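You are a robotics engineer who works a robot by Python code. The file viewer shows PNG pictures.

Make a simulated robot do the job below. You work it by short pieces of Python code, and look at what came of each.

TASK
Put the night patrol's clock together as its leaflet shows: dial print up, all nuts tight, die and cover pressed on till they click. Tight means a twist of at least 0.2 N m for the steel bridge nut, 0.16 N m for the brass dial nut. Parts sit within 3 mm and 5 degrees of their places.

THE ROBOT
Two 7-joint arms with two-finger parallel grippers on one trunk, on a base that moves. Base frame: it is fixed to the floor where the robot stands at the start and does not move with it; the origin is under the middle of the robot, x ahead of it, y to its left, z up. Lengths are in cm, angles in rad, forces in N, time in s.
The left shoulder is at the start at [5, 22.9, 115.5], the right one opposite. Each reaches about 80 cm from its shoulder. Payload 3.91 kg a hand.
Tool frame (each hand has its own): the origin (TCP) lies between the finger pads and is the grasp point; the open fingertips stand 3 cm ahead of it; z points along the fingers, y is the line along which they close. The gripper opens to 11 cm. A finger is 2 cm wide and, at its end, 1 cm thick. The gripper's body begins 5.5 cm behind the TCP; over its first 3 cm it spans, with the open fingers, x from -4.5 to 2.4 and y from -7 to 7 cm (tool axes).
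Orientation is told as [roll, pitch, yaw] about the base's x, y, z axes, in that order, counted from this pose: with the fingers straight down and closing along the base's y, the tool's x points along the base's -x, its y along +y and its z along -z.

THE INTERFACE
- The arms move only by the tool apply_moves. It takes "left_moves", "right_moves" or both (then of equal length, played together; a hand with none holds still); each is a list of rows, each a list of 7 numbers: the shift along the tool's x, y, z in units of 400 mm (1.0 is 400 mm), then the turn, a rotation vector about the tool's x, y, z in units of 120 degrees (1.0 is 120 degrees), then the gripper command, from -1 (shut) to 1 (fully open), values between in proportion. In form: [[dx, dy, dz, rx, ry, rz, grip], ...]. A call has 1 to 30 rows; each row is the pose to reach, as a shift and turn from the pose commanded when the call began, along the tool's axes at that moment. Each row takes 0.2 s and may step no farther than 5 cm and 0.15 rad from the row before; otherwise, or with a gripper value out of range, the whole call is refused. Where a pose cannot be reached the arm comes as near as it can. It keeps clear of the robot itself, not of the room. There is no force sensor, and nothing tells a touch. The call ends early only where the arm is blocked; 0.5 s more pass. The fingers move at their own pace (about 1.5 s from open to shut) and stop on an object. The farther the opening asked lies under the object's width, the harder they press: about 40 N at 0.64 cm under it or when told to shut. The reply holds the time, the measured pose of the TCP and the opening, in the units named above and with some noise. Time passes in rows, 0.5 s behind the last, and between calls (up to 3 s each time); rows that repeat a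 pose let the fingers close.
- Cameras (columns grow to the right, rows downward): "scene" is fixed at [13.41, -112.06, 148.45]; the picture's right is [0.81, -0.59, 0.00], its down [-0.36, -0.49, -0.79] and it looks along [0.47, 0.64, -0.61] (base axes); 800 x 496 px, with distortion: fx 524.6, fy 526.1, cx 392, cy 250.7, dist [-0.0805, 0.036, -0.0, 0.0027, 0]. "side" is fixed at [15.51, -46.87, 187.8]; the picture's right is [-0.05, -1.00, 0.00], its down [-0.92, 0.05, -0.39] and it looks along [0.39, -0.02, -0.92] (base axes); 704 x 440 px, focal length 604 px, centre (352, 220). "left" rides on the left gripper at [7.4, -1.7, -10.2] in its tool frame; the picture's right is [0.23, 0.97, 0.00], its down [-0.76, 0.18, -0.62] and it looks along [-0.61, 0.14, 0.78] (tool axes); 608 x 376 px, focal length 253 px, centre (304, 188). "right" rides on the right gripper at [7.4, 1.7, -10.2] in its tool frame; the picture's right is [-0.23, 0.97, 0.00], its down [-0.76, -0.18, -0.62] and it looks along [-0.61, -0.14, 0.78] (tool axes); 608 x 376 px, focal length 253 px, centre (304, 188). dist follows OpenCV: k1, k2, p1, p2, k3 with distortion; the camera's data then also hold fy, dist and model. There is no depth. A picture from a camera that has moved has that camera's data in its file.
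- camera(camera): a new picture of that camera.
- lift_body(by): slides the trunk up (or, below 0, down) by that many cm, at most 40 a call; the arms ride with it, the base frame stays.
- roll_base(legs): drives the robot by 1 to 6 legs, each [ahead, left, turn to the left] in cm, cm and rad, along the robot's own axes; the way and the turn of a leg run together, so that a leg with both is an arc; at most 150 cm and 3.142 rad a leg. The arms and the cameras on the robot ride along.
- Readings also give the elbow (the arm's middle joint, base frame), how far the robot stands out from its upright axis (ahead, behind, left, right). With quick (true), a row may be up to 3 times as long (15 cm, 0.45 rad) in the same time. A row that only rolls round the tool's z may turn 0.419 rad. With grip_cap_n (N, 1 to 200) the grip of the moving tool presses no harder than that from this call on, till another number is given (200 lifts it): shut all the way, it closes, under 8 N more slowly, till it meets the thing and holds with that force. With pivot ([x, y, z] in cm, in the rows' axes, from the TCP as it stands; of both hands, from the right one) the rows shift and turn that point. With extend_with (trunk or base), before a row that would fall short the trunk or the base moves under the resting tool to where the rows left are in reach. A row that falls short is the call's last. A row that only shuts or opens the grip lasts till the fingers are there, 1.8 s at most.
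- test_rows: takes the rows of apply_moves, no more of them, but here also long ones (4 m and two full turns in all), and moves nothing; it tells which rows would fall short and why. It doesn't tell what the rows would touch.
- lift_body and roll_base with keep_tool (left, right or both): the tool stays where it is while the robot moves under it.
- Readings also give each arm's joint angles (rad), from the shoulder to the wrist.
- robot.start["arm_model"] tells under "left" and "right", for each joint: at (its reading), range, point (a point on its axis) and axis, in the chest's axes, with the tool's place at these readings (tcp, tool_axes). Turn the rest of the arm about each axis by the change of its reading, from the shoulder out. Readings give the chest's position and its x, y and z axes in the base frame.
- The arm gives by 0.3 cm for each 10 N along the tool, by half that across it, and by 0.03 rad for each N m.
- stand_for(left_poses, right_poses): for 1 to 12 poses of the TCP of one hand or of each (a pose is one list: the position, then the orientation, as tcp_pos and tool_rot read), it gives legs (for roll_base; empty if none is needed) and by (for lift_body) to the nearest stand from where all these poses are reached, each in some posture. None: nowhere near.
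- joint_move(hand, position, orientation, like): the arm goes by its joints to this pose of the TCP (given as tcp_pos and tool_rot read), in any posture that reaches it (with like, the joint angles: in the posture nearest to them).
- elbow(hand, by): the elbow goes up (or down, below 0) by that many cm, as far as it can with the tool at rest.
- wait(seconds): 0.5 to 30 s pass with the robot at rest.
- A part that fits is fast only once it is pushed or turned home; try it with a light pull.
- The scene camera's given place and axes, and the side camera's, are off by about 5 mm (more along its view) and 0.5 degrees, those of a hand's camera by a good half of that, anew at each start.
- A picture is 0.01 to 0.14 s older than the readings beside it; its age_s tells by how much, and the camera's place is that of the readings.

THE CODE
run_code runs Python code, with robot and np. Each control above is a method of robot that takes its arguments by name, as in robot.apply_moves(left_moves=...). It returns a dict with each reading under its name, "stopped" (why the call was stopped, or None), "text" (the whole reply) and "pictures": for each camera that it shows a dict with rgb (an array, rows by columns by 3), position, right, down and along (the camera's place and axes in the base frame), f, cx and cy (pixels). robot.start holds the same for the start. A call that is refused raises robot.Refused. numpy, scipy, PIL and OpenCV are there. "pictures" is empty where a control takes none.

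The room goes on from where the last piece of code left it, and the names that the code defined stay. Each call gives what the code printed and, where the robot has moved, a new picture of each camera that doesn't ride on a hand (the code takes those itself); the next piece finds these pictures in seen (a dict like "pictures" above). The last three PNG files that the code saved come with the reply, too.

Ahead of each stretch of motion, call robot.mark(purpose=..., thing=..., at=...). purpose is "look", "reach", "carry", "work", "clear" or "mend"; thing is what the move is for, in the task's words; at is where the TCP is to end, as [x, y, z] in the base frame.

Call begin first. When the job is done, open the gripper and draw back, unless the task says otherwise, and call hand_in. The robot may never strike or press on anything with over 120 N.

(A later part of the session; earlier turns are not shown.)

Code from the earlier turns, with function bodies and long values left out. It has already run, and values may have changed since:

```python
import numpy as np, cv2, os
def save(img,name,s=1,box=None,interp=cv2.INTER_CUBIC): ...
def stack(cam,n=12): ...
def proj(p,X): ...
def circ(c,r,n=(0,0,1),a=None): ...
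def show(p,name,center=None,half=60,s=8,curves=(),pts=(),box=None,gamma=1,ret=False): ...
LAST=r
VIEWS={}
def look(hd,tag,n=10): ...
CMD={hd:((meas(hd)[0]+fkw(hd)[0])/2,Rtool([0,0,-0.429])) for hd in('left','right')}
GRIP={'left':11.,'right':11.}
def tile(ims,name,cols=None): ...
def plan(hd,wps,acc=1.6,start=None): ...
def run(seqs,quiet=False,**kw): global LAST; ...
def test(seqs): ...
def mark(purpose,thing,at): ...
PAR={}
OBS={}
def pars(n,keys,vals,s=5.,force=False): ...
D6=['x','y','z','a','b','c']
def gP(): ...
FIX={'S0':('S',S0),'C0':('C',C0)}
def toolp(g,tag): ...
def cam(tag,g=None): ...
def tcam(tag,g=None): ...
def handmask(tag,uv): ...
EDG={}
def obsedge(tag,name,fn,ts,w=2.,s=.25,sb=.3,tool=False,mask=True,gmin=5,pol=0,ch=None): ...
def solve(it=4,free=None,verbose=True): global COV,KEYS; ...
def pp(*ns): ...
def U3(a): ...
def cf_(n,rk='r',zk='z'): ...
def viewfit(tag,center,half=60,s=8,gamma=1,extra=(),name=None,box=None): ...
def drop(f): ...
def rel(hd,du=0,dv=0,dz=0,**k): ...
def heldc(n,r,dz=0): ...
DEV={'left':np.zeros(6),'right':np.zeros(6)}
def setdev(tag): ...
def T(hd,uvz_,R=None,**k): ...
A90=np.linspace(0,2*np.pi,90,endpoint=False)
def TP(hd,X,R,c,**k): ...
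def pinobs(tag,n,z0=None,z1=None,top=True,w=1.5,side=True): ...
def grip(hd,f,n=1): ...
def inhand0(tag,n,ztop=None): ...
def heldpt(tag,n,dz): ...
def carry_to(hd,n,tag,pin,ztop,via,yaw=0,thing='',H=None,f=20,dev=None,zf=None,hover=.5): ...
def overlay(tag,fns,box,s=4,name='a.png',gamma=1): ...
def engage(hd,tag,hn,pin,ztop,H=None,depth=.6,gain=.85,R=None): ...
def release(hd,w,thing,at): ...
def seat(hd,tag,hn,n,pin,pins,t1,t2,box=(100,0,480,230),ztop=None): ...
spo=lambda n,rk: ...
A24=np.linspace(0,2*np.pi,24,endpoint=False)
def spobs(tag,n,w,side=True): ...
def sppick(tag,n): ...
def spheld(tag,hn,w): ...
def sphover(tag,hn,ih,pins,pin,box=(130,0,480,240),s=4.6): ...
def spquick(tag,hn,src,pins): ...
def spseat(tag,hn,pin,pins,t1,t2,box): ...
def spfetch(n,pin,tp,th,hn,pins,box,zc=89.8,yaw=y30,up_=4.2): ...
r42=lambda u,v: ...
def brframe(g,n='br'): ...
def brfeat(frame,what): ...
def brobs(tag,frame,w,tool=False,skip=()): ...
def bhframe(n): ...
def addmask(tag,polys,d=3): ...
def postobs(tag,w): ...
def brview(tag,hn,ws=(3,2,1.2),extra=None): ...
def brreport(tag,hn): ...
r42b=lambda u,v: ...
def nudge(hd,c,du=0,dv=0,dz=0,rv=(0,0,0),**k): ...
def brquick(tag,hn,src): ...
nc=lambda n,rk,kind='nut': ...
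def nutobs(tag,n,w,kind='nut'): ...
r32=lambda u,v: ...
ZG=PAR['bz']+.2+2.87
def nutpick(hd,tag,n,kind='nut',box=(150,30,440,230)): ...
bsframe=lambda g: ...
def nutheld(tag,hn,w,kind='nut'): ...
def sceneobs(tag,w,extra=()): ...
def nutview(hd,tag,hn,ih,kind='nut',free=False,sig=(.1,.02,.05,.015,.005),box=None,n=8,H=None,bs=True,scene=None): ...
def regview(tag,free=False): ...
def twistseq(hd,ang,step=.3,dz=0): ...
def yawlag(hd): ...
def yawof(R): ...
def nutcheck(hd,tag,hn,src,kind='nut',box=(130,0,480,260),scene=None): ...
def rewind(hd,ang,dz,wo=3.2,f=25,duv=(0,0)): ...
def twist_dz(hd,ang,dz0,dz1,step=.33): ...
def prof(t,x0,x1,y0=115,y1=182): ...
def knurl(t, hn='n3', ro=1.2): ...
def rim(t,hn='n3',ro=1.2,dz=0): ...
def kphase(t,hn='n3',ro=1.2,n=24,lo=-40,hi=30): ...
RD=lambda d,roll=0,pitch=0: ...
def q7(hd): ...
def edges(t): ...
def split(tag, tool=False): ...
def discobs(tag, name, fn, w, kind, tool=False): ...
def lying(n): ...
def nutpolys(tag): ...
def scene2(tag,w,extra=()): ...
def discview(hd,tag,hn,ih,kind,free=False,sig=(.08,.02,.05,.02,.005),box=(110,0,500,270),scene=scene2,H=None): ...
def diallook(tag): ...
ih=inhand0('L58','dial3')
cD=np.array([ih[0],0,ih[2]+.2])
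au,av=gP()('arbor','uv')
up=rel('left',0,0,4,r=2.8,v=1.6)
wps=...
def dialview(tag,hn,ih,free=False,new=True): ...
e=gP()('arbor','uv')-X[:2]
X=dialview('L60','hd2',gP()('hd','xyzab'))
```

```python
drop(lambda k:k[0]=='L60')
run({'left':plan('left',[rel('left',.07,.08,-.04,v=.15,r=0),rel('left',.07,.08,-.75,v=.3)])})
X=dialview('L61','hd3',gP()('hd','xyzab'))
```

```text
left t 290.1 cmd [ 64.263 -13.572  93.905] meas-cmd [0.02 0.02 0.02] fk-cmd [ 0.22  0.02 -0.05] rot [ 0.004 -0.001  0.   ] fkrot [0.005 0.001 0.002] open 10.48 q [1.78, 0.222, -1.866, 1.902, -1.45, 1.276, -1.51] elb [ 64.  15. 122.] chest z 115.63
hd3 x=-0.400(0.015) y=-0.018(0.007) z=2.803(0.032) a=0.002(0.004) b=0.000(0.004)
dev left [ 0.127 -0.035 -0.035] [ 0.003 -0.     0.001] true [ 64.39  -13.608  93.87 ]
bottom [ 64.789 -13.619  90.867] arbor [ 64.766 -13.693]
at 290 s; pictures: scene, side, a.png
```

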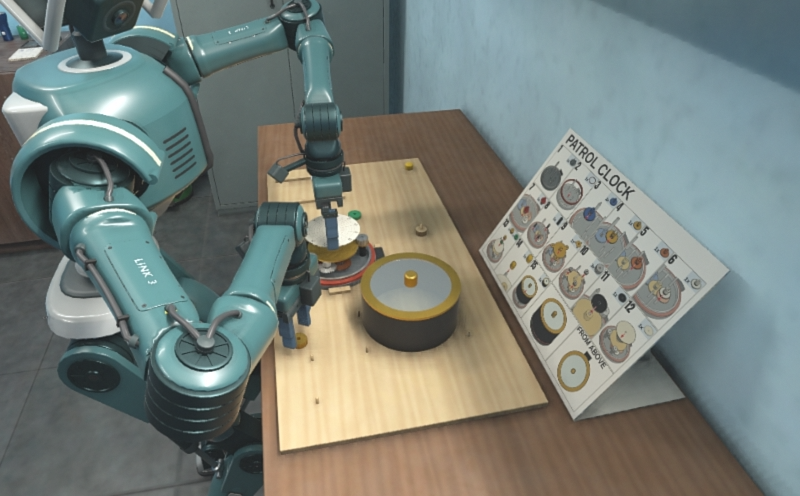

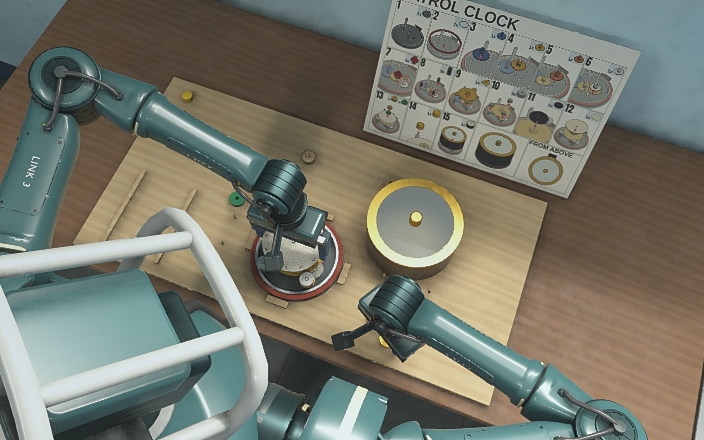

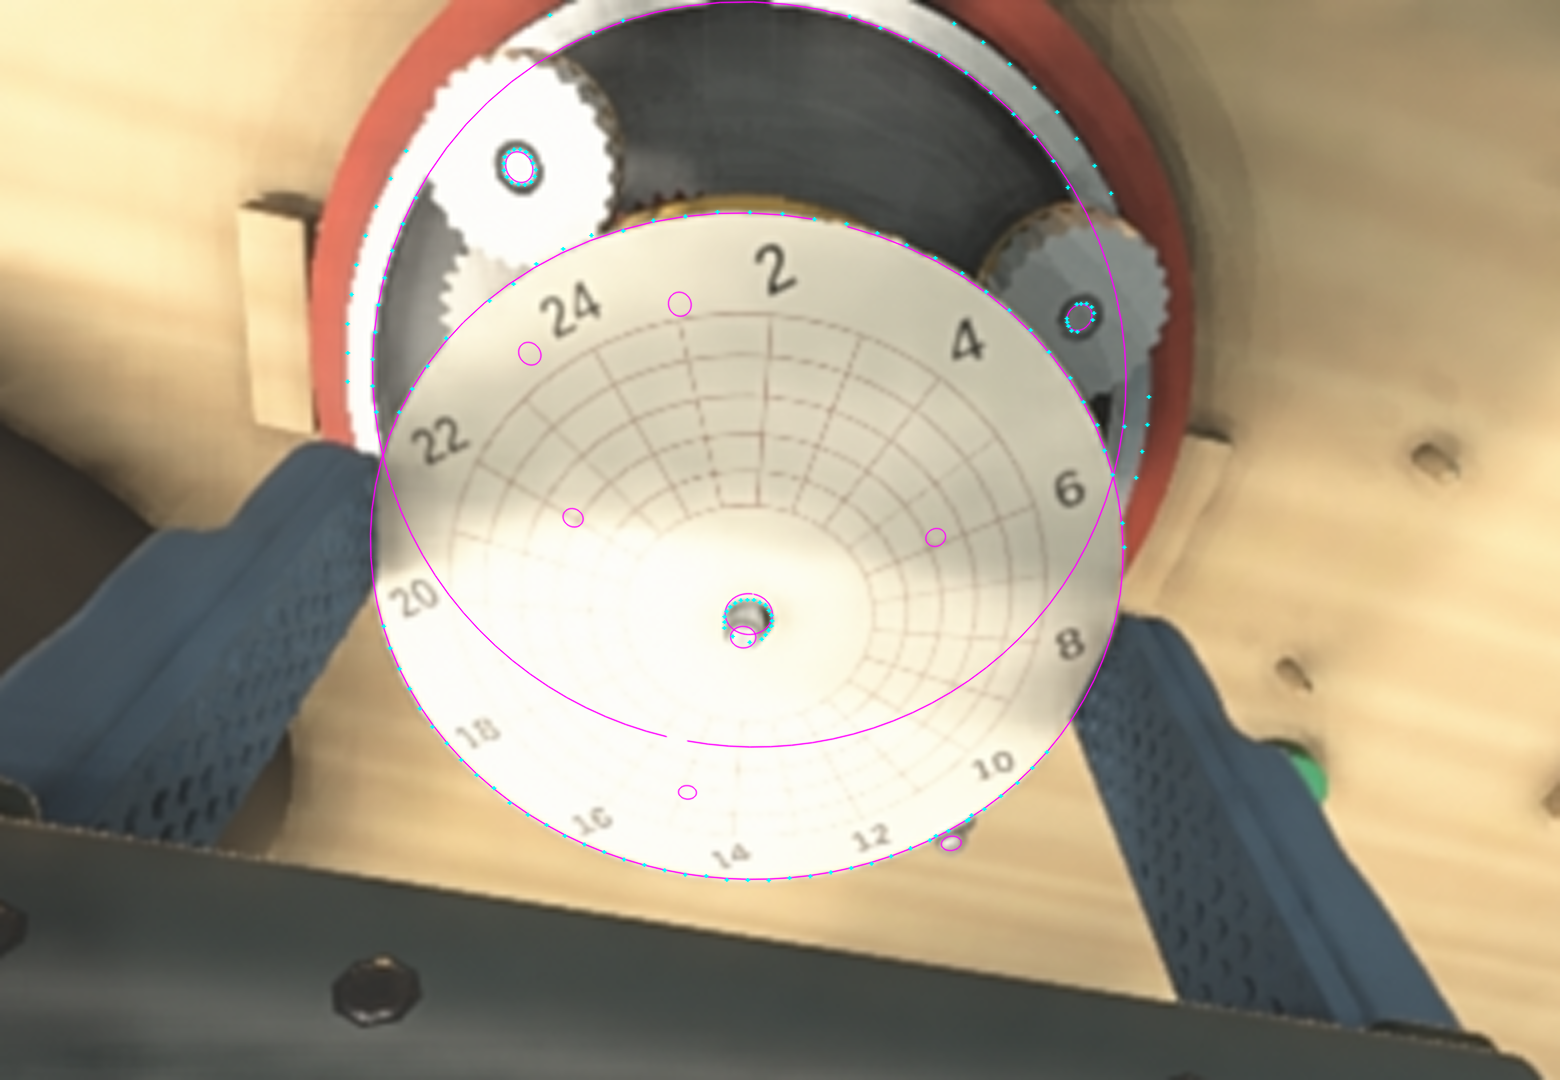

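```python
drop(lambda k:k[0]=='L61')
run({'left':plan('left',[rel('left',-.02,-.05,89.52-X[2],v=.5)])})
X=dialview('L62','hd4',gP()('hd','xyzab')); drop(lambda k:k[0]=='L62')
g=gP(); print(g('green','uvz'),PAR['green.r'],g('die','uvz'))
for n in('green','die'):
    Xb=U3(g(n,'uvz')); L=[]
    for t in VIEWS:
        try:
            c=cam(t); uv=proj(c,Xb); d=np.dot(Xb-c['position'],c['along'])
            if d>0 and 10<uv[0]<600 and 10<uv[1]<260 and handmask(t,uv[None])[0]: L.append((round(np.linalg.norm(Xb-c['position']),1),t,tuple(uv.round())))
        except Exception as e: pass
    print(n,[(a,b) for a,b,c in sorted(L)[:14]]); globals()['V'+n]=[b for a,b,c in sorted(L)]
ims=[show(cam(t),None,center=U3(g(n,'uvz')),half=28,s=7,ret=True)[0] for n in('green','die') for t in globals()['V'+n][:4]]; tile(ims,'b.png',4)
```

```text
left t 291.1 cmd [ 64.243 -13.622  92.559] meas-cmd [0.   0.04 0.06] fk-cmd [ 0.21 -0.04  0.06] rot [ 0.001 -0.002  0.   ] fkrot [-0.001 -0.003  0.001] open 10.48 q [1.759, 0.215, -1.885, 1.902, -1.484, 1.255, -1.497] elb [ 64.  15. 121.] chest z 115.63
hd4 x=-0.398(0.015) y=-0.015(0.007) z=2.808(0.032) a=-0.002(0.004) b=-0.002(0.004)
dev left [ 0.036 -0.017  0.01 ] [ 0.001 -0.001  0.   ] true [ 64.278 -13.639  92.569]
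bottom [ 64.682 -13.652  89.561] arbor [ 64.766 -13.693]
[71.166  1.507 84.003] 1.5956819910137026 [88.328 20.934 84.343]
green [(np.float64(17.6), 'L25'), (np.float64(21.8), 'L10'), (np.float64(22.6), 'L9'), (np.float64(22.9), 'L8'), (np.float64(24.0), 'L15'), (np.float64(24.3), 'L38'), (np.float64(24.4), 'R6'), (np.float64(25.4), 'L14'), (np.float64(26.2), 'L13'), (np.float64(27.9), 'L27'), (np.float64(28.4), 'R12'), (np.float64(28.7), 'L26'), (np.float64(29.0), 'R5'), (np.float64(29.7), 'R4')]
die [(np.float64(20.4), 'L5'), (np.float64(23.8), 'L3'), (np.float64(30.1), 'L12'), (np.float64(35.4), 'L8')]
at 291 s; pictures: scene, side, a.png, b.png
```

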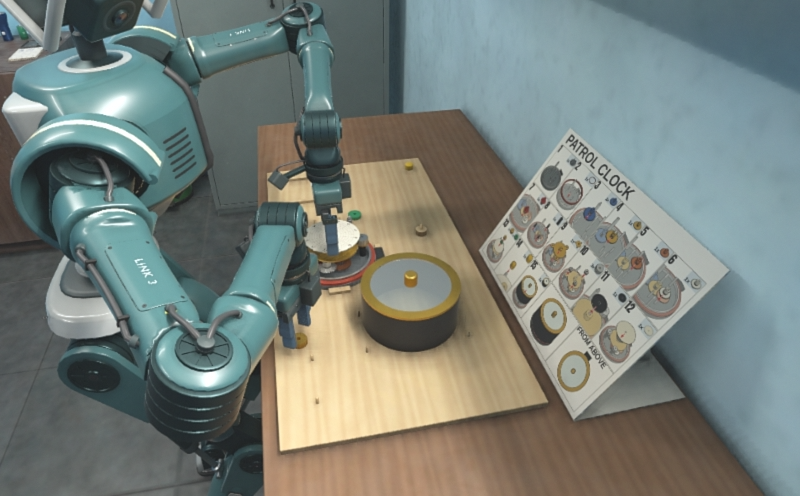

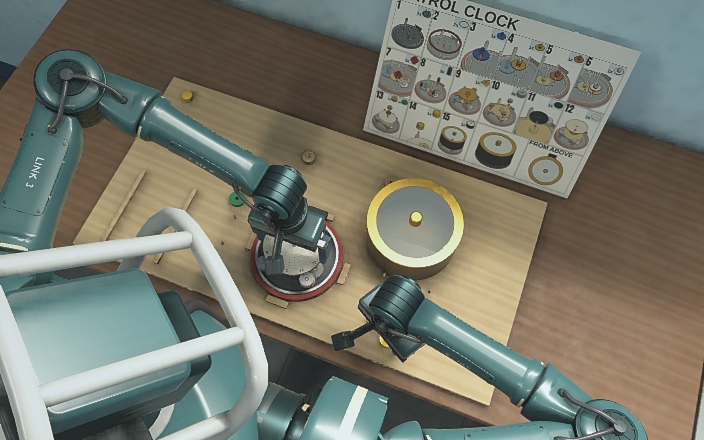

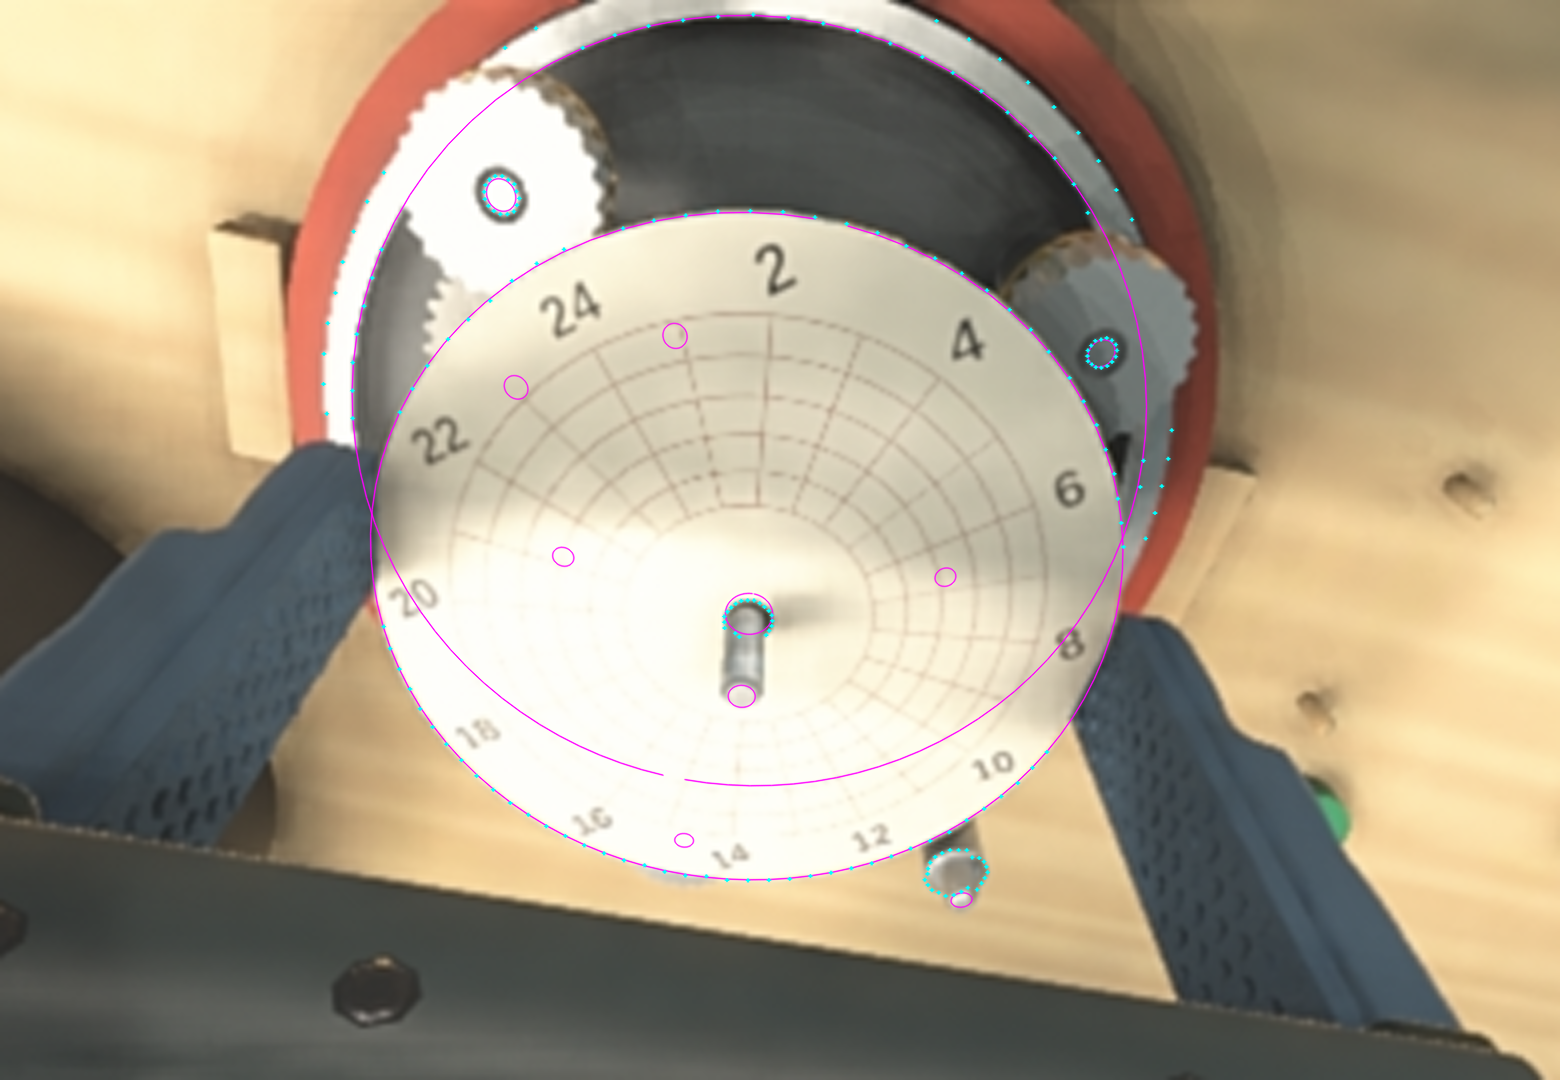

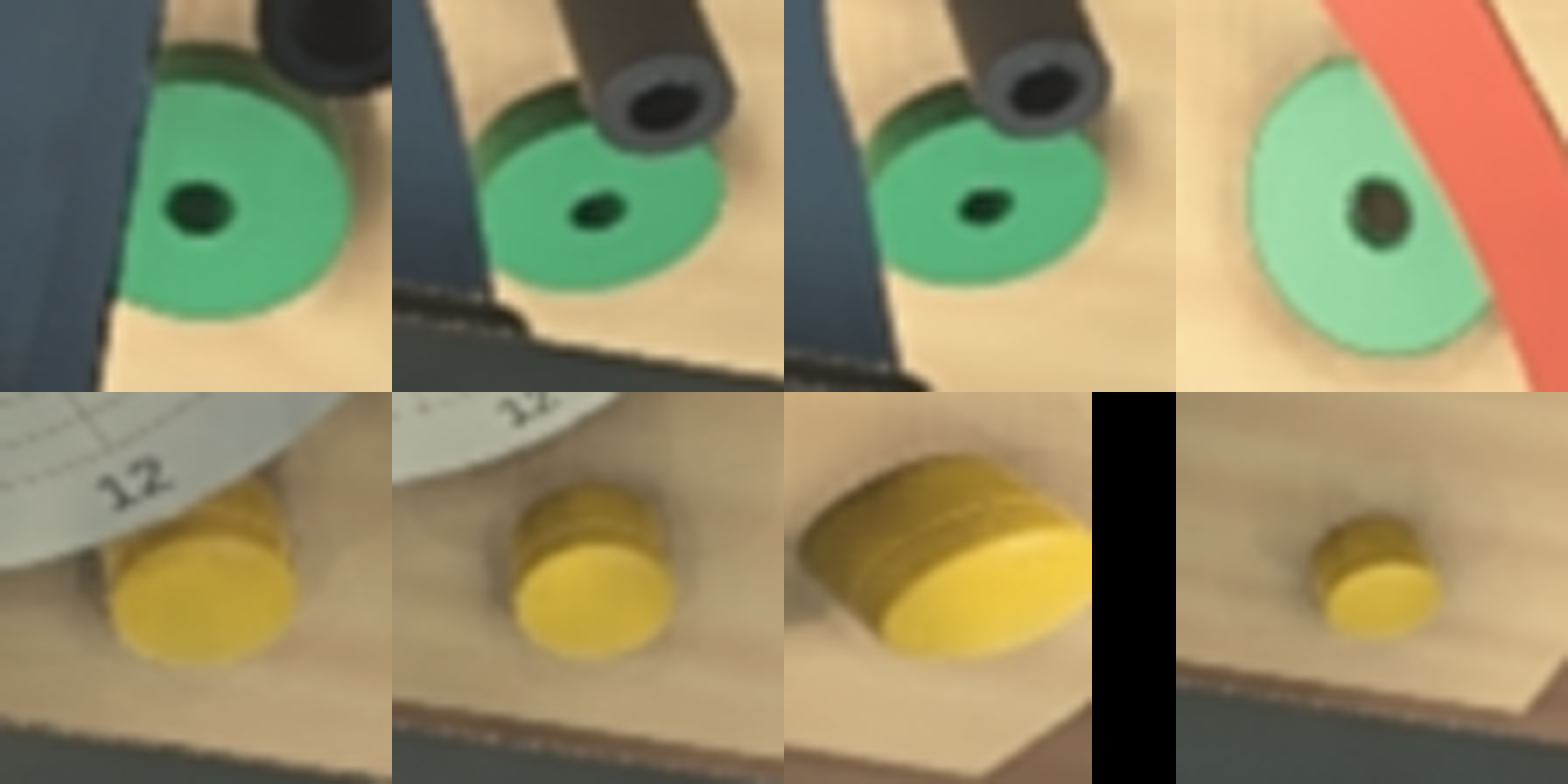

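```python
gu,gv=gP()('green','uv'); DEV['left']=gP()('oleft',D6)+np.r_[U3([.05,0,0]),0,0,0]
sl=plan('left',[rel('left',-.35,0,.7,r=.4,v=.7,w=11),rel('left',-.35,0,3.6,r=1.2,w=11),T('left',(69.5,-2.5,95.8),RD(0),r=3,w=4.8),T('left',(gu,gv,91.3),RD(0),r=2),T('left',(gu,gv,88.0),RD(0),v=1.8)],start=(CMD['left'][0],CMD['left'][1],11))
t=test({'left':sl})
pars('gw',['ro','ri','h','th'],[1.595,.34,.8,.8],[.04,.03,.05,.05],True)
def partlook(hd,tag,n,kind,box=(150,20,450,240),free=()):
    look(hd,tag); regview(tag)
    for w in(4,2.5,1.2): discobs(tag,n,lying(n),w,kind); solve(2,free=['v'+tag+'.',n+'.',*free],verbose=False)
    pp(n);pp(kind);setdev(tag); t_,Rt=toolp(gP(),tag); c=Rt.T@(U3(gP()(n,'uvz'))-t_); print('in tool',c); viewfit(tag,None,s=5,box=box,name='a.png'); return c
if 'fall short' not in t:
    release('left',11,'dial',U3([64,-13.7,96]))
    mark('reach','green washer',U3([gu,gv,86.35]))
    run({'left':sl})
    c=partlook('left','L63','green','gw',free=['gw.'])
    FIX['S13']=('S',stack('side',10)); show(cam('S13'),'b.png',U3([64.78,-13.7,88]),half=60,s=8)
```

```text
10 rows: every row is in reach
left t 294.2 cmd [71.065  1.496 87.985] meas-cmd [ 0.07 -0.03 -0.07] fk-cmd [ 0.12 -0.02  0.05] rot [ 0.    -0.004  0.   ] fkrot [-0.001 -0.003  0.003] open 4.81 q [1.688, 0.639, -1.998, 1.892, -1.597, 1.201, -1.902] elb [ 60.  27. 118.] chest z 115.65
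green u=71.212(0.017) v=1.527(0.016) z=84.010(0.033) r=1.559(0.041)
gw ro=1.497(0.015) ri=0.345(0.024) h=0.800(0.050) th=0.772(0.039)
dev left [ 0.022 -0.045 -0.034] [-0.    -0.003  0.001] true [71.087  1.452 87.95 ]
in tool [-0.113  0.076  3.941]
at 294 s; pictures: scene, side, a.png, b.png
```

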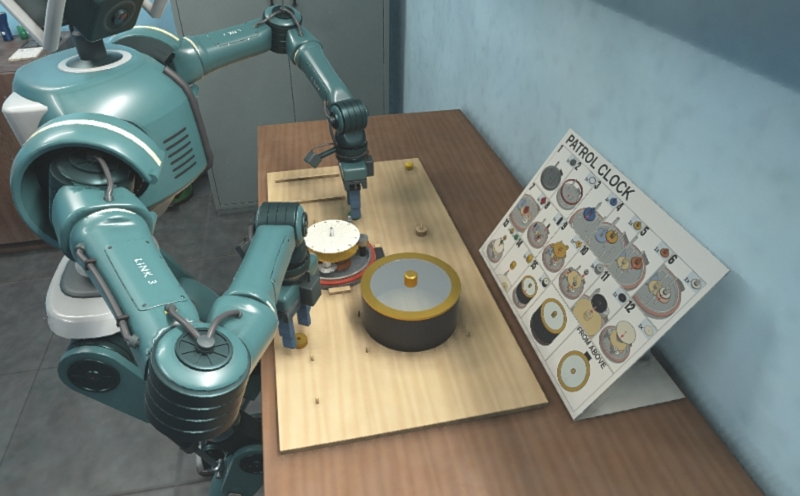

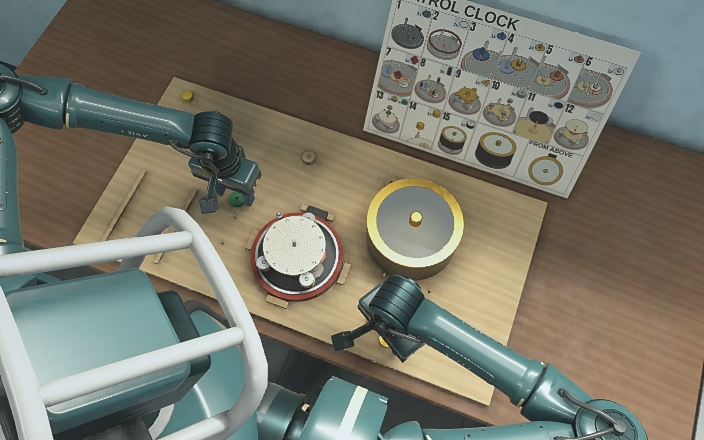

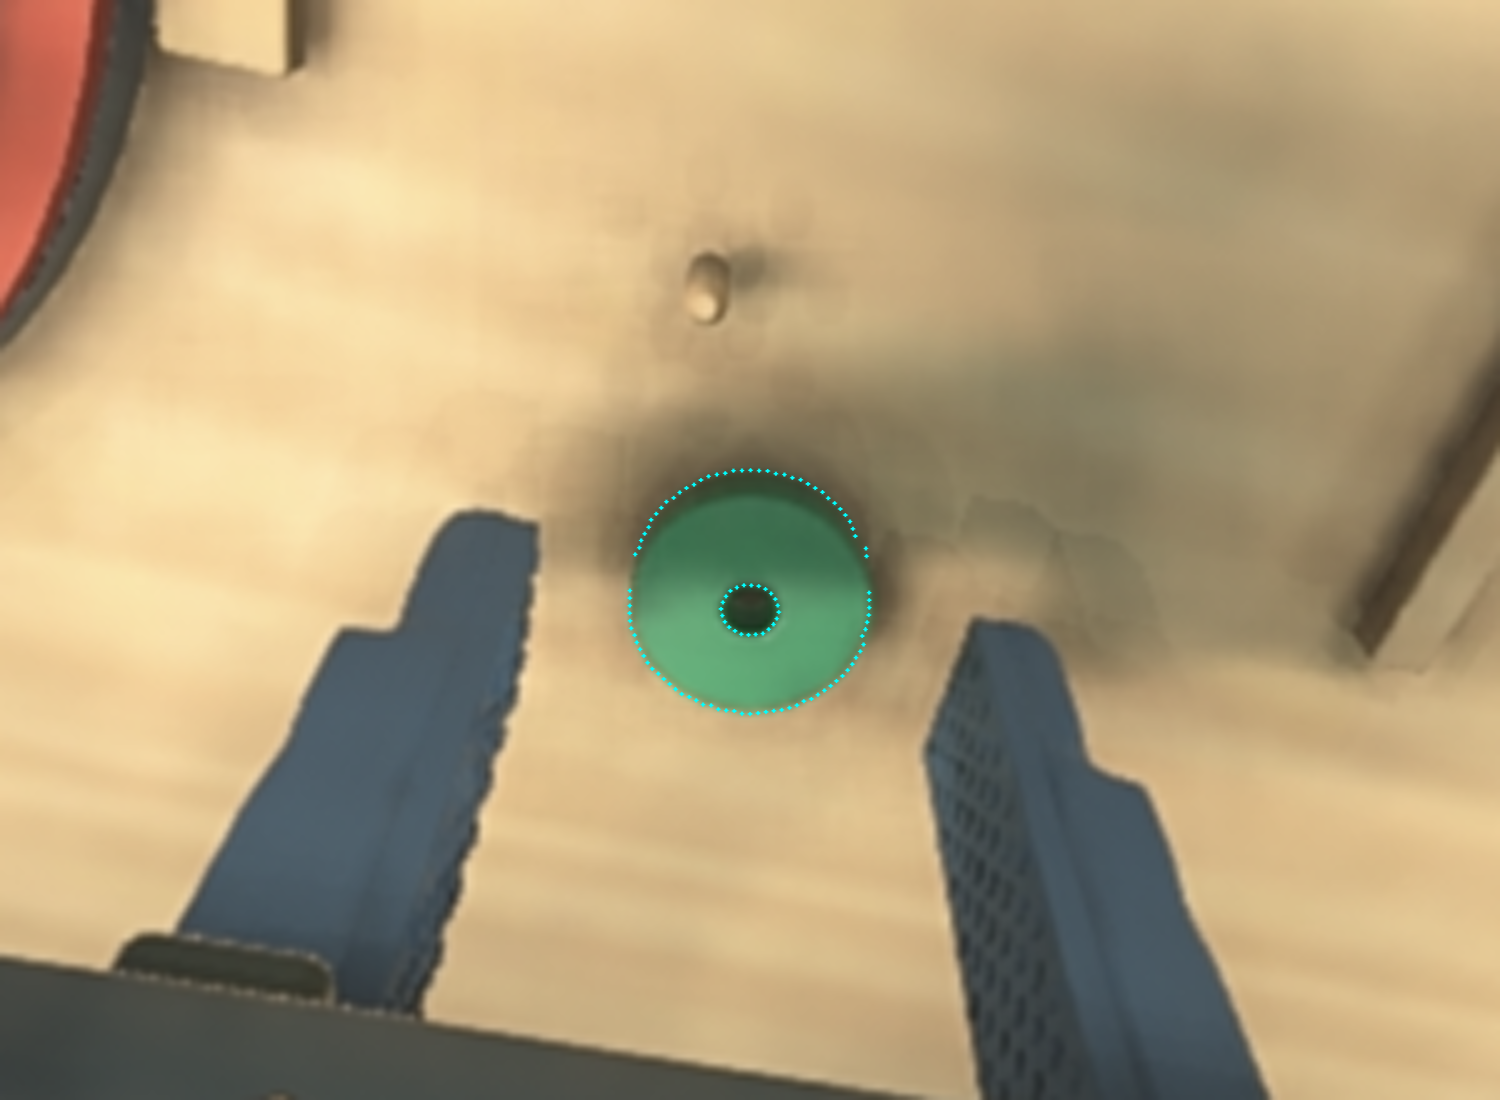

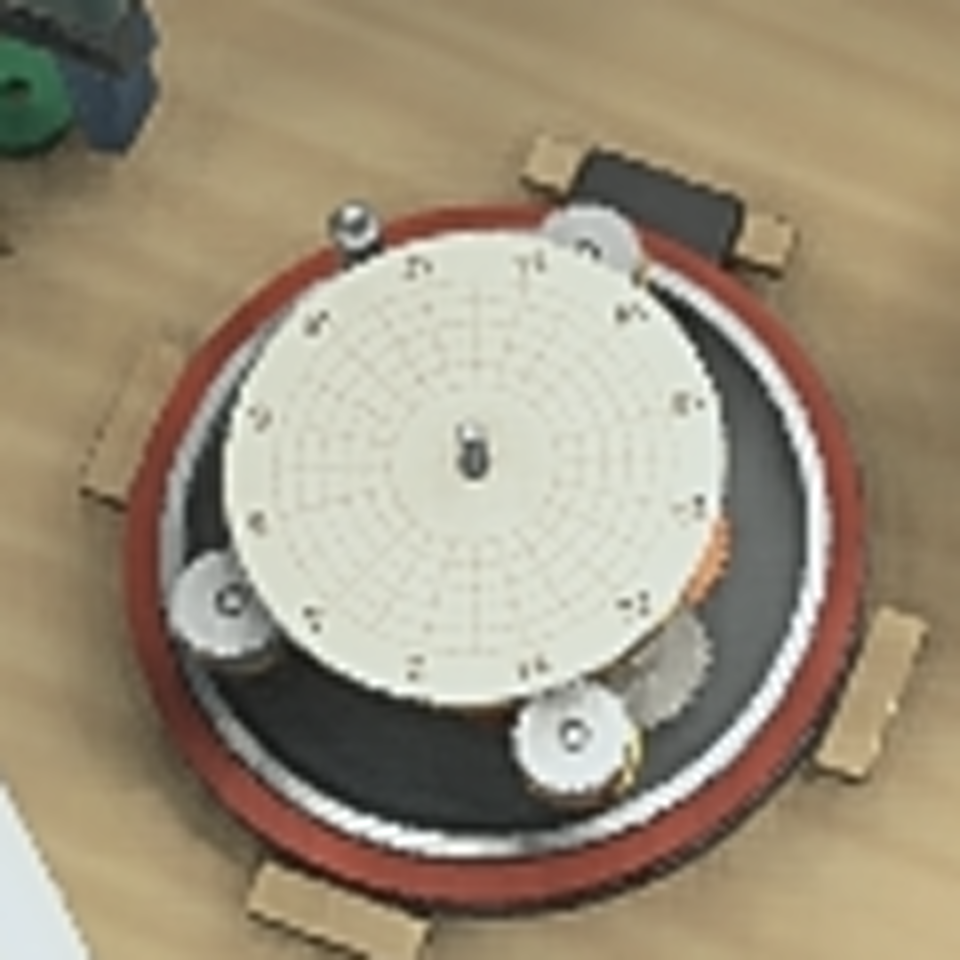

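```python
gu,gv=gP()('green','uv'); au,av=gP()('arbor','uv')
run({'left':plan('left',[T('left',(gu,gv,86.4),RD(0),v=1.)])})
c=partlook('left','L64','green','gw',free=['gw.'])
pars('dialA','uvz',[au,av,89.76],[.05,.05,.06],True)
def scene3(tag,w,extra=()):
    old=addmask(tag,list(extra),2)
    discobs(tag,'dialA',lying('dialA'),w,'dl'); OBS.pop((tag,'dialAi'),None); EDG.pop((tag,'dialAi'),None)
    pinobs(tag,'arbor',90.8,91.2,True,w); pinobs(tag,'post',top=True,w=w,side=False); obsedge(tag,'postsh',cf_('post','rs','zs'),A24,w,s=.35)
    addmask(tag,[proj(cam(tag),circ(U3(gP()('dialA','uvz')),5.45))],2)
    for n in('stB','stL','stF'): pinobs(tag,n,top=True,w=w,side=False)
    addmask(tag,nutpolys(tag)+[proj(cam(tag),brfeat(bsframe,'plate')(gP(),A90))],2)
    obsedge(tag,'wallri',cf_('clk','ri','zw'),A90,w);obsedge(tag,'wallro',cf_('clk','ro','zw'),A90,w)
    VIEWS[tag]['mask']=old
def discview(hd,tag,hn,ih,kind,free=False,sig=(.08,.02,.05,.02,.005),box=(110,0,500,270),scene=scene3,H=None,fr=('dialA.',),hole=True):
    H=H or PAR[kind+'.h']; look(hd,tag,8);regview(tag,free);pars(hn,'xyzab',ih,list(sig),True)
    for w in(3,2,1.2):
        discobs(tag,'held',lambda r,dz:heldc(hn,r,dz),w,kind,True); r_=PAR[kind+'.ro']
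        if not hole: OBS.pop((tag,'heldi'),None); EDG.pop((tag,'heldi'),None)
        scene(tag,w,[proj(tcam(tag),np.r_[heldc(hn,r_)(gP(),A24),heldc(hn,r_,PAR[kind+'.th'])(gP(),A24)])])
        solve(2,free=['v'+tag+'.',hn+'.',*fr],verbose=False)
    pp(hn);[pp(f[:-1]) for f in fr];setdev(tag);X=heldpt(tag,hn,H)[1];print('bottom',X)
    overlay(tag,(heldc(hn,r_),heldc(hn,PAR[kind+'.ri'],H)),box,4); return X
if abs(c[0])<.25 and abs(c[1])<.4 and 2.2<c[2]<2.55:
    ih=carry_to('left','green','L64','arbor',91.54,[(71,1.2,89.5,0,dict(r=3)),(65.8,-11.2,94,0,dict(r=2.2))],yaw=0,thing='green washer',H=.8,f=20,zf=89.76,dev=gP()('oleft',D6)+np.r_[U3([.06,-.03,.03]),0,0,0])
    X=discview('left','L65','hg',ih,'gw')
```

```text
left t 294.9 cmd [71.191  1.572 86.434] meas-cmd [-0.02  0.11 -0.12] fk-cmd [-0.04  0.05 -0.02] rot [0.003 0.002 0.   ] fkrot [0.004 0.004 0.001] open 4.81 q [1.655, 0.63, -2.011, 1.869, -1.614, 1.182, -1.911] elb [ 60.  27. 117.] chest z 115.65
green u=71.208(0.015) v=1.529(0.006) z=84.017(0.028) r=1.564(0.040)
gw ro=1.489(0.011) ri=0.347(0.020) h=0.800(0.050) th=0.755(0.032)
dev left [-0.056  0.013 -0.091] [0.002 0.002 0.   ] true [71.135  1.585 86.343]
in tool [-0.085 -0.059  2.325]
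inhand [-0.085  0.     2.325 -0.005  0.   ]
left t 296.3 cmd [71.191  1.572 86.434] meas-cmd [-0.01  0.1  -0.11] fk-cmd [0.02 0.05 0.03] rot [0.003 0.002 0.   ] fkrot [0.004 0.001 0.   ] open 2.94 q [1.656, 0.63, -2.011, 1.869, -1.616, 1.182, -1.911] elb [ 60.  27. 117.] chest z 115.65
left t 298.5 cmd [ 64.57  -13.674  95.12 ] meas-cmd [ 0.06 -0.02 -0.08] fk-cmd [ 0.13 -0.06  0.  ] rot [0.003 0.001 0.001] fkrot [0.004 0.002 0.001] open 2.94 q [1.789, 0.227, -1.833, 1.894, -1.428, 1.307, -1.522] elb [ 64.  15. 122.] chest z 115.59
hg x=-0.094(0.026) y=-0.023(0.007) z=2.367(0.042) a=-0.002(0.015) b=0.000(0.005)
dialA u=64.684(0.014) v=-13.654(0.009) z=89.754(0.040)
dev left [ 0.034 -0.087  0.001] [0.003 0.001 0.001] true [ 64.603 -13.761  95.121]
bottom [ 64.693 -13.779  91.954]
at 299 s; pictures: scene, side, a.png
```

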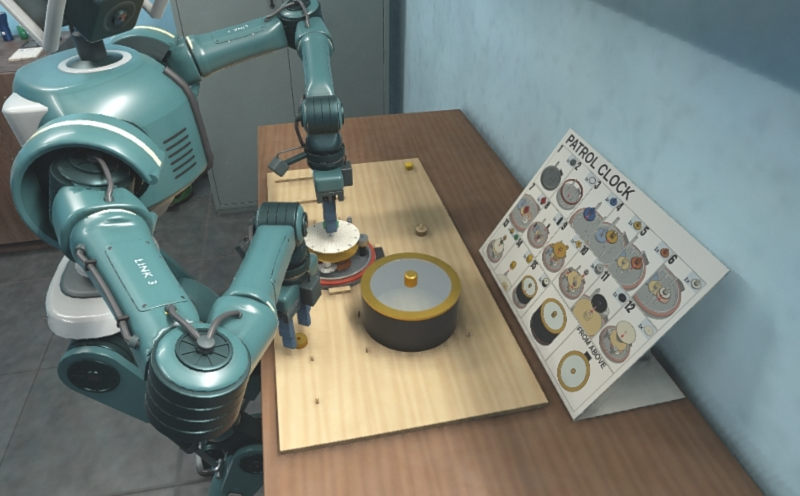

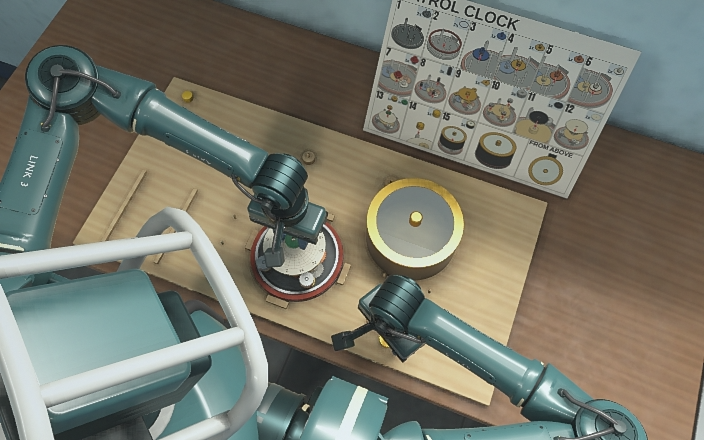

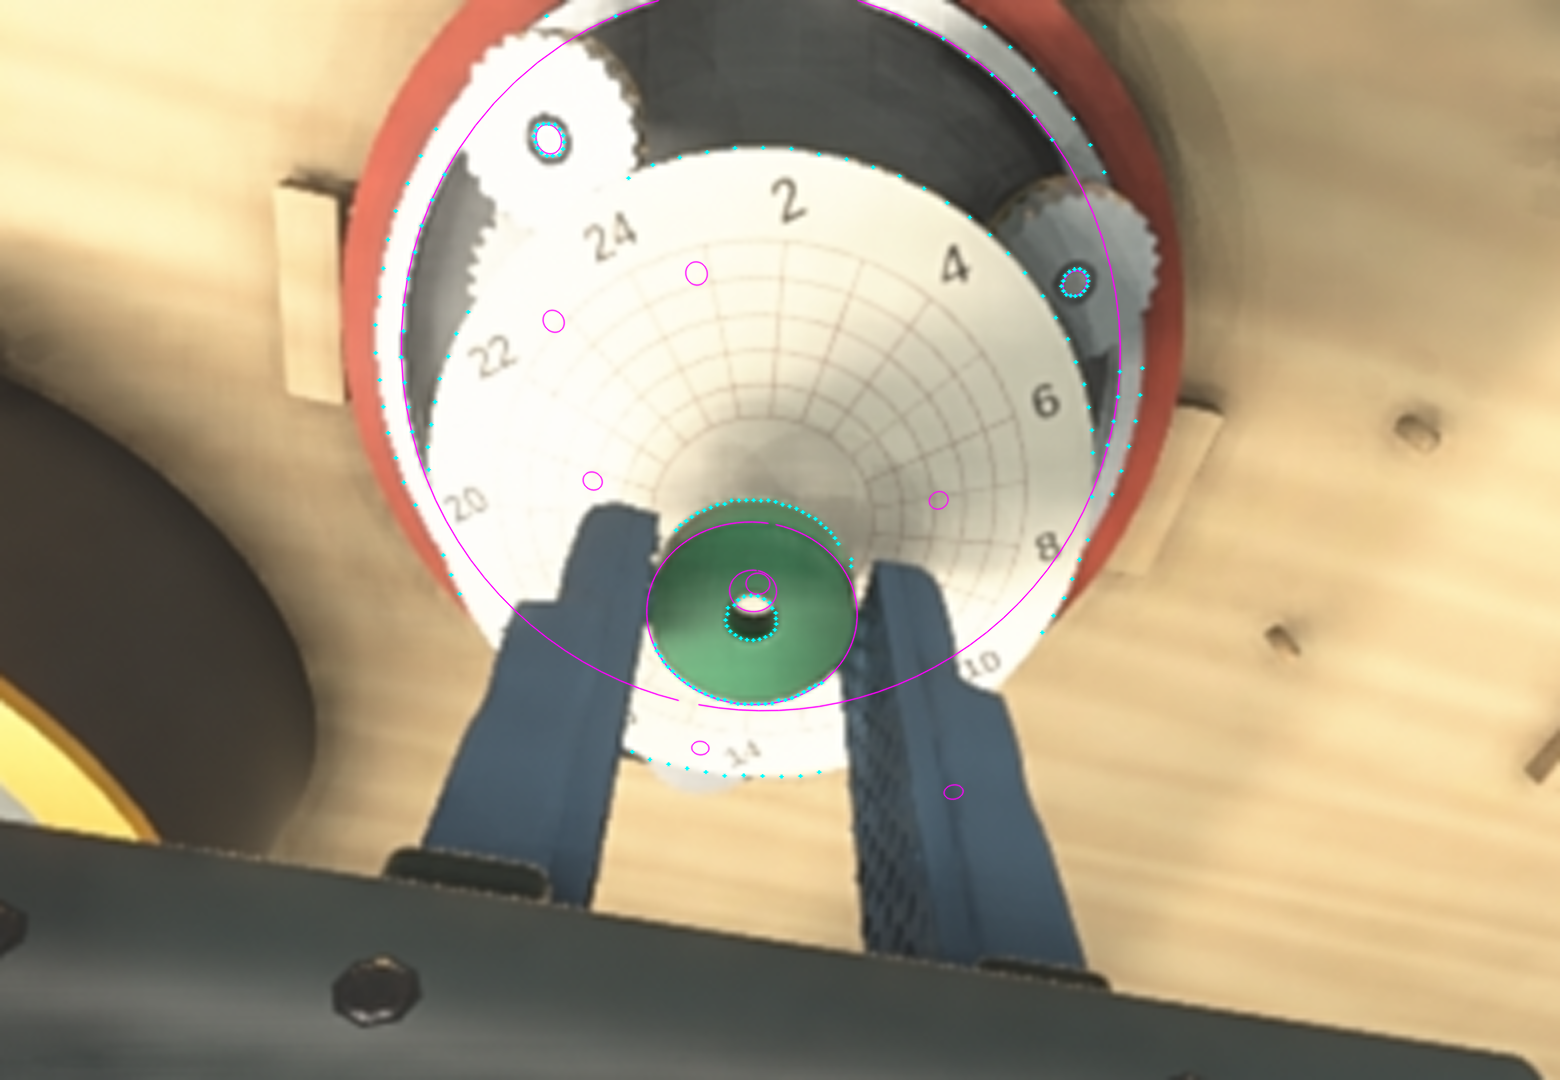

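```python
engage('left','L65','hg','arbor',91.54,H=.8,depth=.7)
X=discview('left','L66','hg2',gP()('hg','xyzab'),'gw',free=True,fr=()); drop(lambda k:k[0]=='L66')
if X[2]<91.1 and abs(PAR['hg2.z']-PAR['hg.z'])<.12:
    e=.4*(gP()('arbor','uv')-X[:2])
    run({'left':plan('left',[rel('left',e[0],e[1],89.70-X[2],v=.5)])})
    X=discview('left','L67','hg3',gP()('hg','xyzab'),'gw',free=True,fr=(),hole=False); drop(lambda k:k[0]=='L67')
```

```text
corr [0.062 0.073]
left t 299.4 cmd [ 64.632 -13.601  94.006] meas-cmd [ 0.24  0.03 -0.01] fk-cmd [ 0.27 -0.02  0.07] rot [ 0.002  0.002 -0.001] fkrot [0.003 0.001 0.003] open 2.94 q [1.782, 0.222, -1.864, 1.888, -1.443, 1.278, -1.524] elb [ 64.  15. 122.] chest z 115.68
hg2 x=-0.124(0.026) y=-0.017(0.008) z=2.379(0.042) a=0.013(0.014) b=0.000(0.005)
dev left [ 0.105 -0.065  0.008] [ 0.003  0.002 -0.   ] true [ 64.736 -13.666  94.014]
bottom [ 64.843 -13.679  90.835]
left t 300.3 cmd [ 64.601 -13.606  92.871] meas-cmd [ 0.18  0.02 -0.03] fk-cmd [ 0.16 -0.07  0.04] rot [ 0.002  0.002 -0.001] fkrot [ 0.002  0.003 -0.   ] open 2.94 q [1.761, 0.216, -1.881, 1.887, -1.468, 1.26, -1.518] elb [ 64.  15. 121.] chest z 115.68
hg3 x=-0.098(0.028) y=-0.017(0.009) z=2.373(0.043) a=0.002(0.016) b=0.000(0.005)
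dev left [ 0.12  -0.046  0.024] [ 0.002  0.003 -0.001] true [ 64.721 -13.652  92.895]
bottom [ 64.81  -13.668  89.723]
at 300 s; pictures: scene, side, a.png
```

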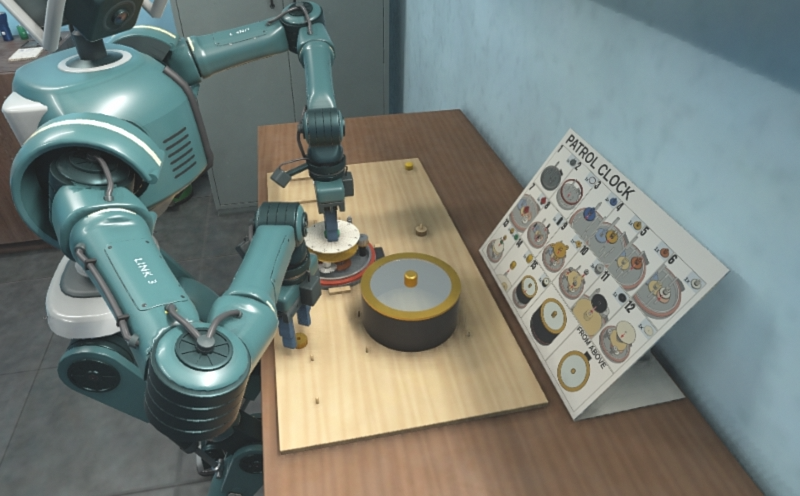

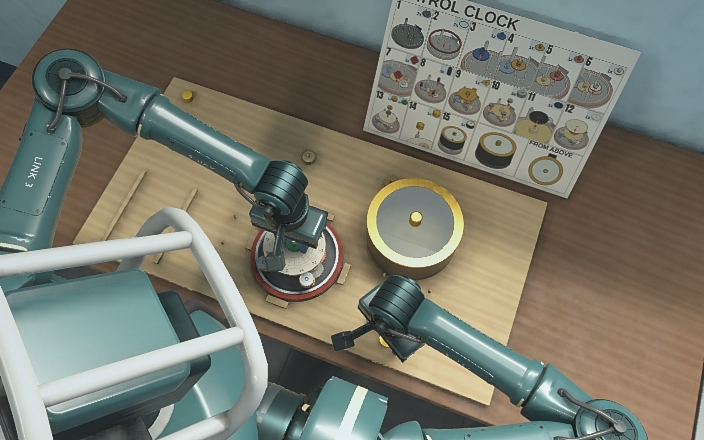

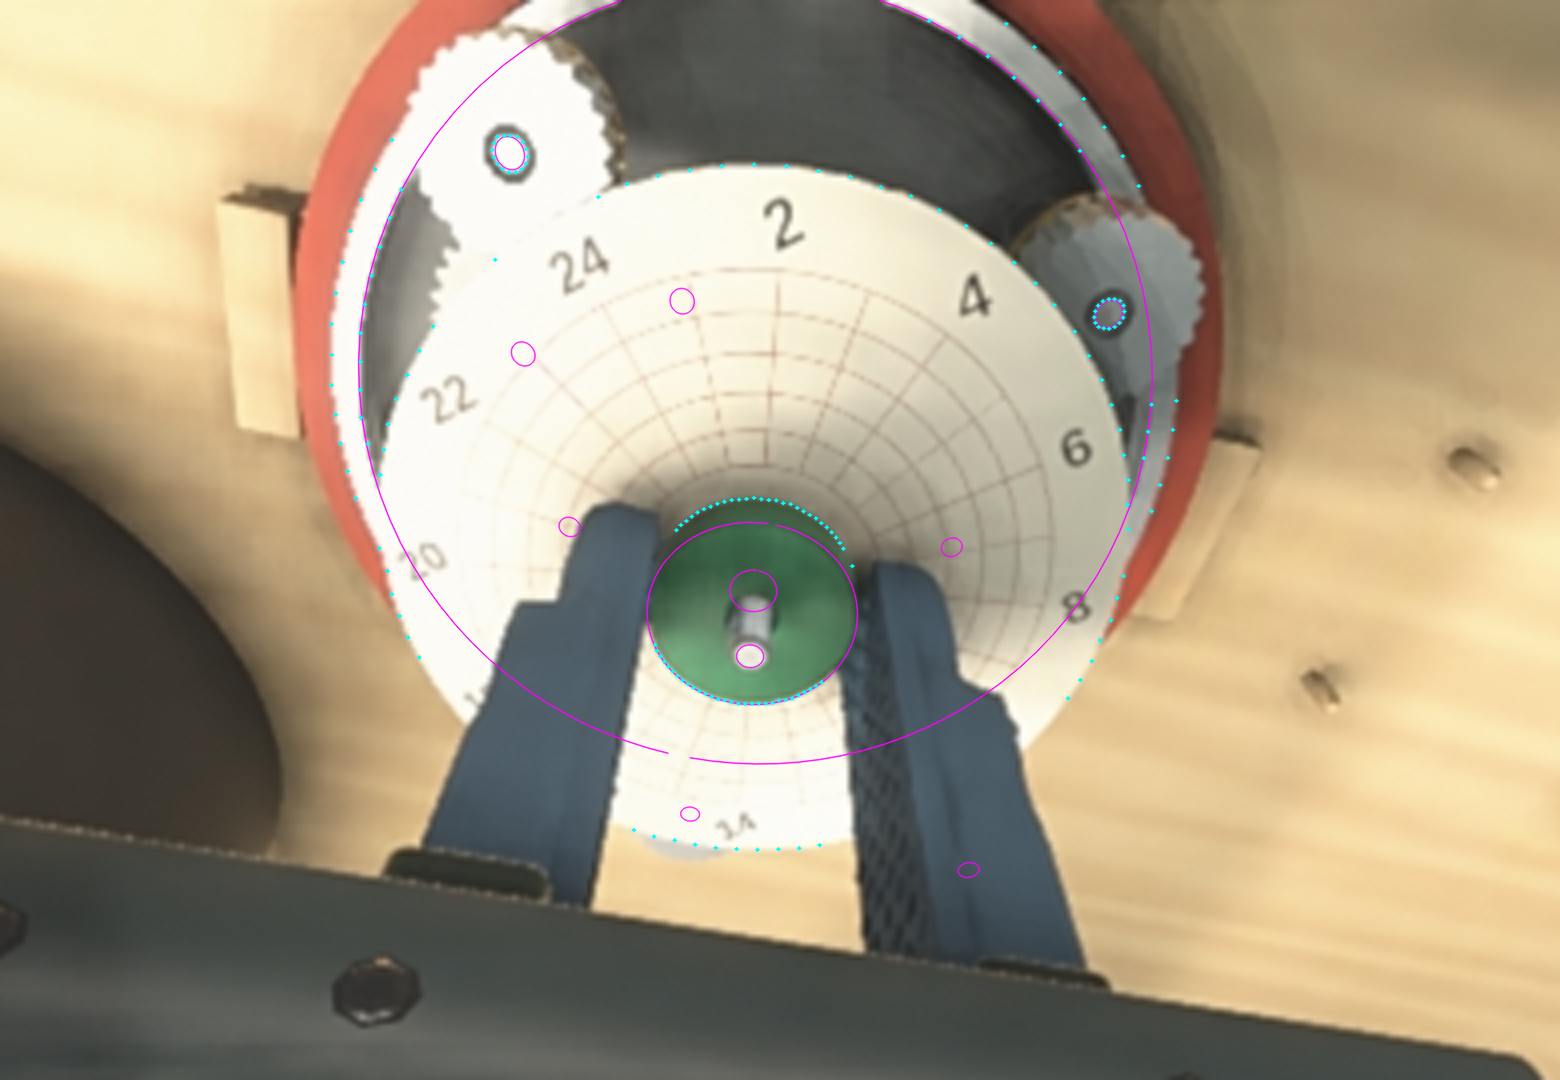

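```python
c=nutpick('right','R31','bnut','bn',box=(130,0,480,260))
nu,nv=gP()('bnut','uv'); eu,ev=gP()('die','uv'); DEV['left']=gP()('oleft',D6)+np.r_[U3([.05,0,0]),0,0,0]
sl=plan('left',[rel('left',0,0,3.6,r=1.6,w=4.3),T('left',(78,6,95.8),RD(18),r=6,w=3.8),T('left',(eu-.4,ev-.4,91.5),RD(30),r=2),T('left',(eu,ev,88.2),RD(30),v=1.8)],start=(CMD['left'][0],CMD['left'][1],4.3))
sr=plan('right',[T('right',(nu,nv,ZG+.05),RD(-30),v=.8)]); sr=[(CMD['right'][0],CMD['right'][1],GRIP['right'])]*max(0,len(sl)-len(sr))+sr
t=test({'left':sl,'right':sr})
if 'fall short' not in t:
    release('left',4.3,'green washer',U3([eu,ev,88.2]))
    mark('reach','brass dial nut',U3([nu,nv,ZG]))
    run({'left':sl,'right':sr})
    c=nutpick('right','R32','bnut','bn')
```

```text
bnut u=56.536(0.007) v=-34.090(0.006) z=84.348(0.042)
dev right [-0.121 -0.043 -0.009] [0.002 0.001 0.001] true [ 56.467 -34.123  88.201]
in tool [-0.054  0.067  3.853]
Traceback (most recent call last):
  File "code117", line 6, in <module>
    t=test({'left':sl,'right':sr})
  File "code15", line 55, in test
    t=robot.test_rows(**{h_+'_moves':rows(h_,s) for h_,s in seqs.items()})['text']; print(N,'rows:',t); return t
      ~~~~~~~~~~~~~~~^^^^^^^^^^^^^^^^^^^^^^^^^^^^^^^^^^^^^^^^^^^^^^^^^^^^^
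Refused: -10.000346259037093 is not a number from -3.75 to 3.75
at 300 s; pictures: a.png
```

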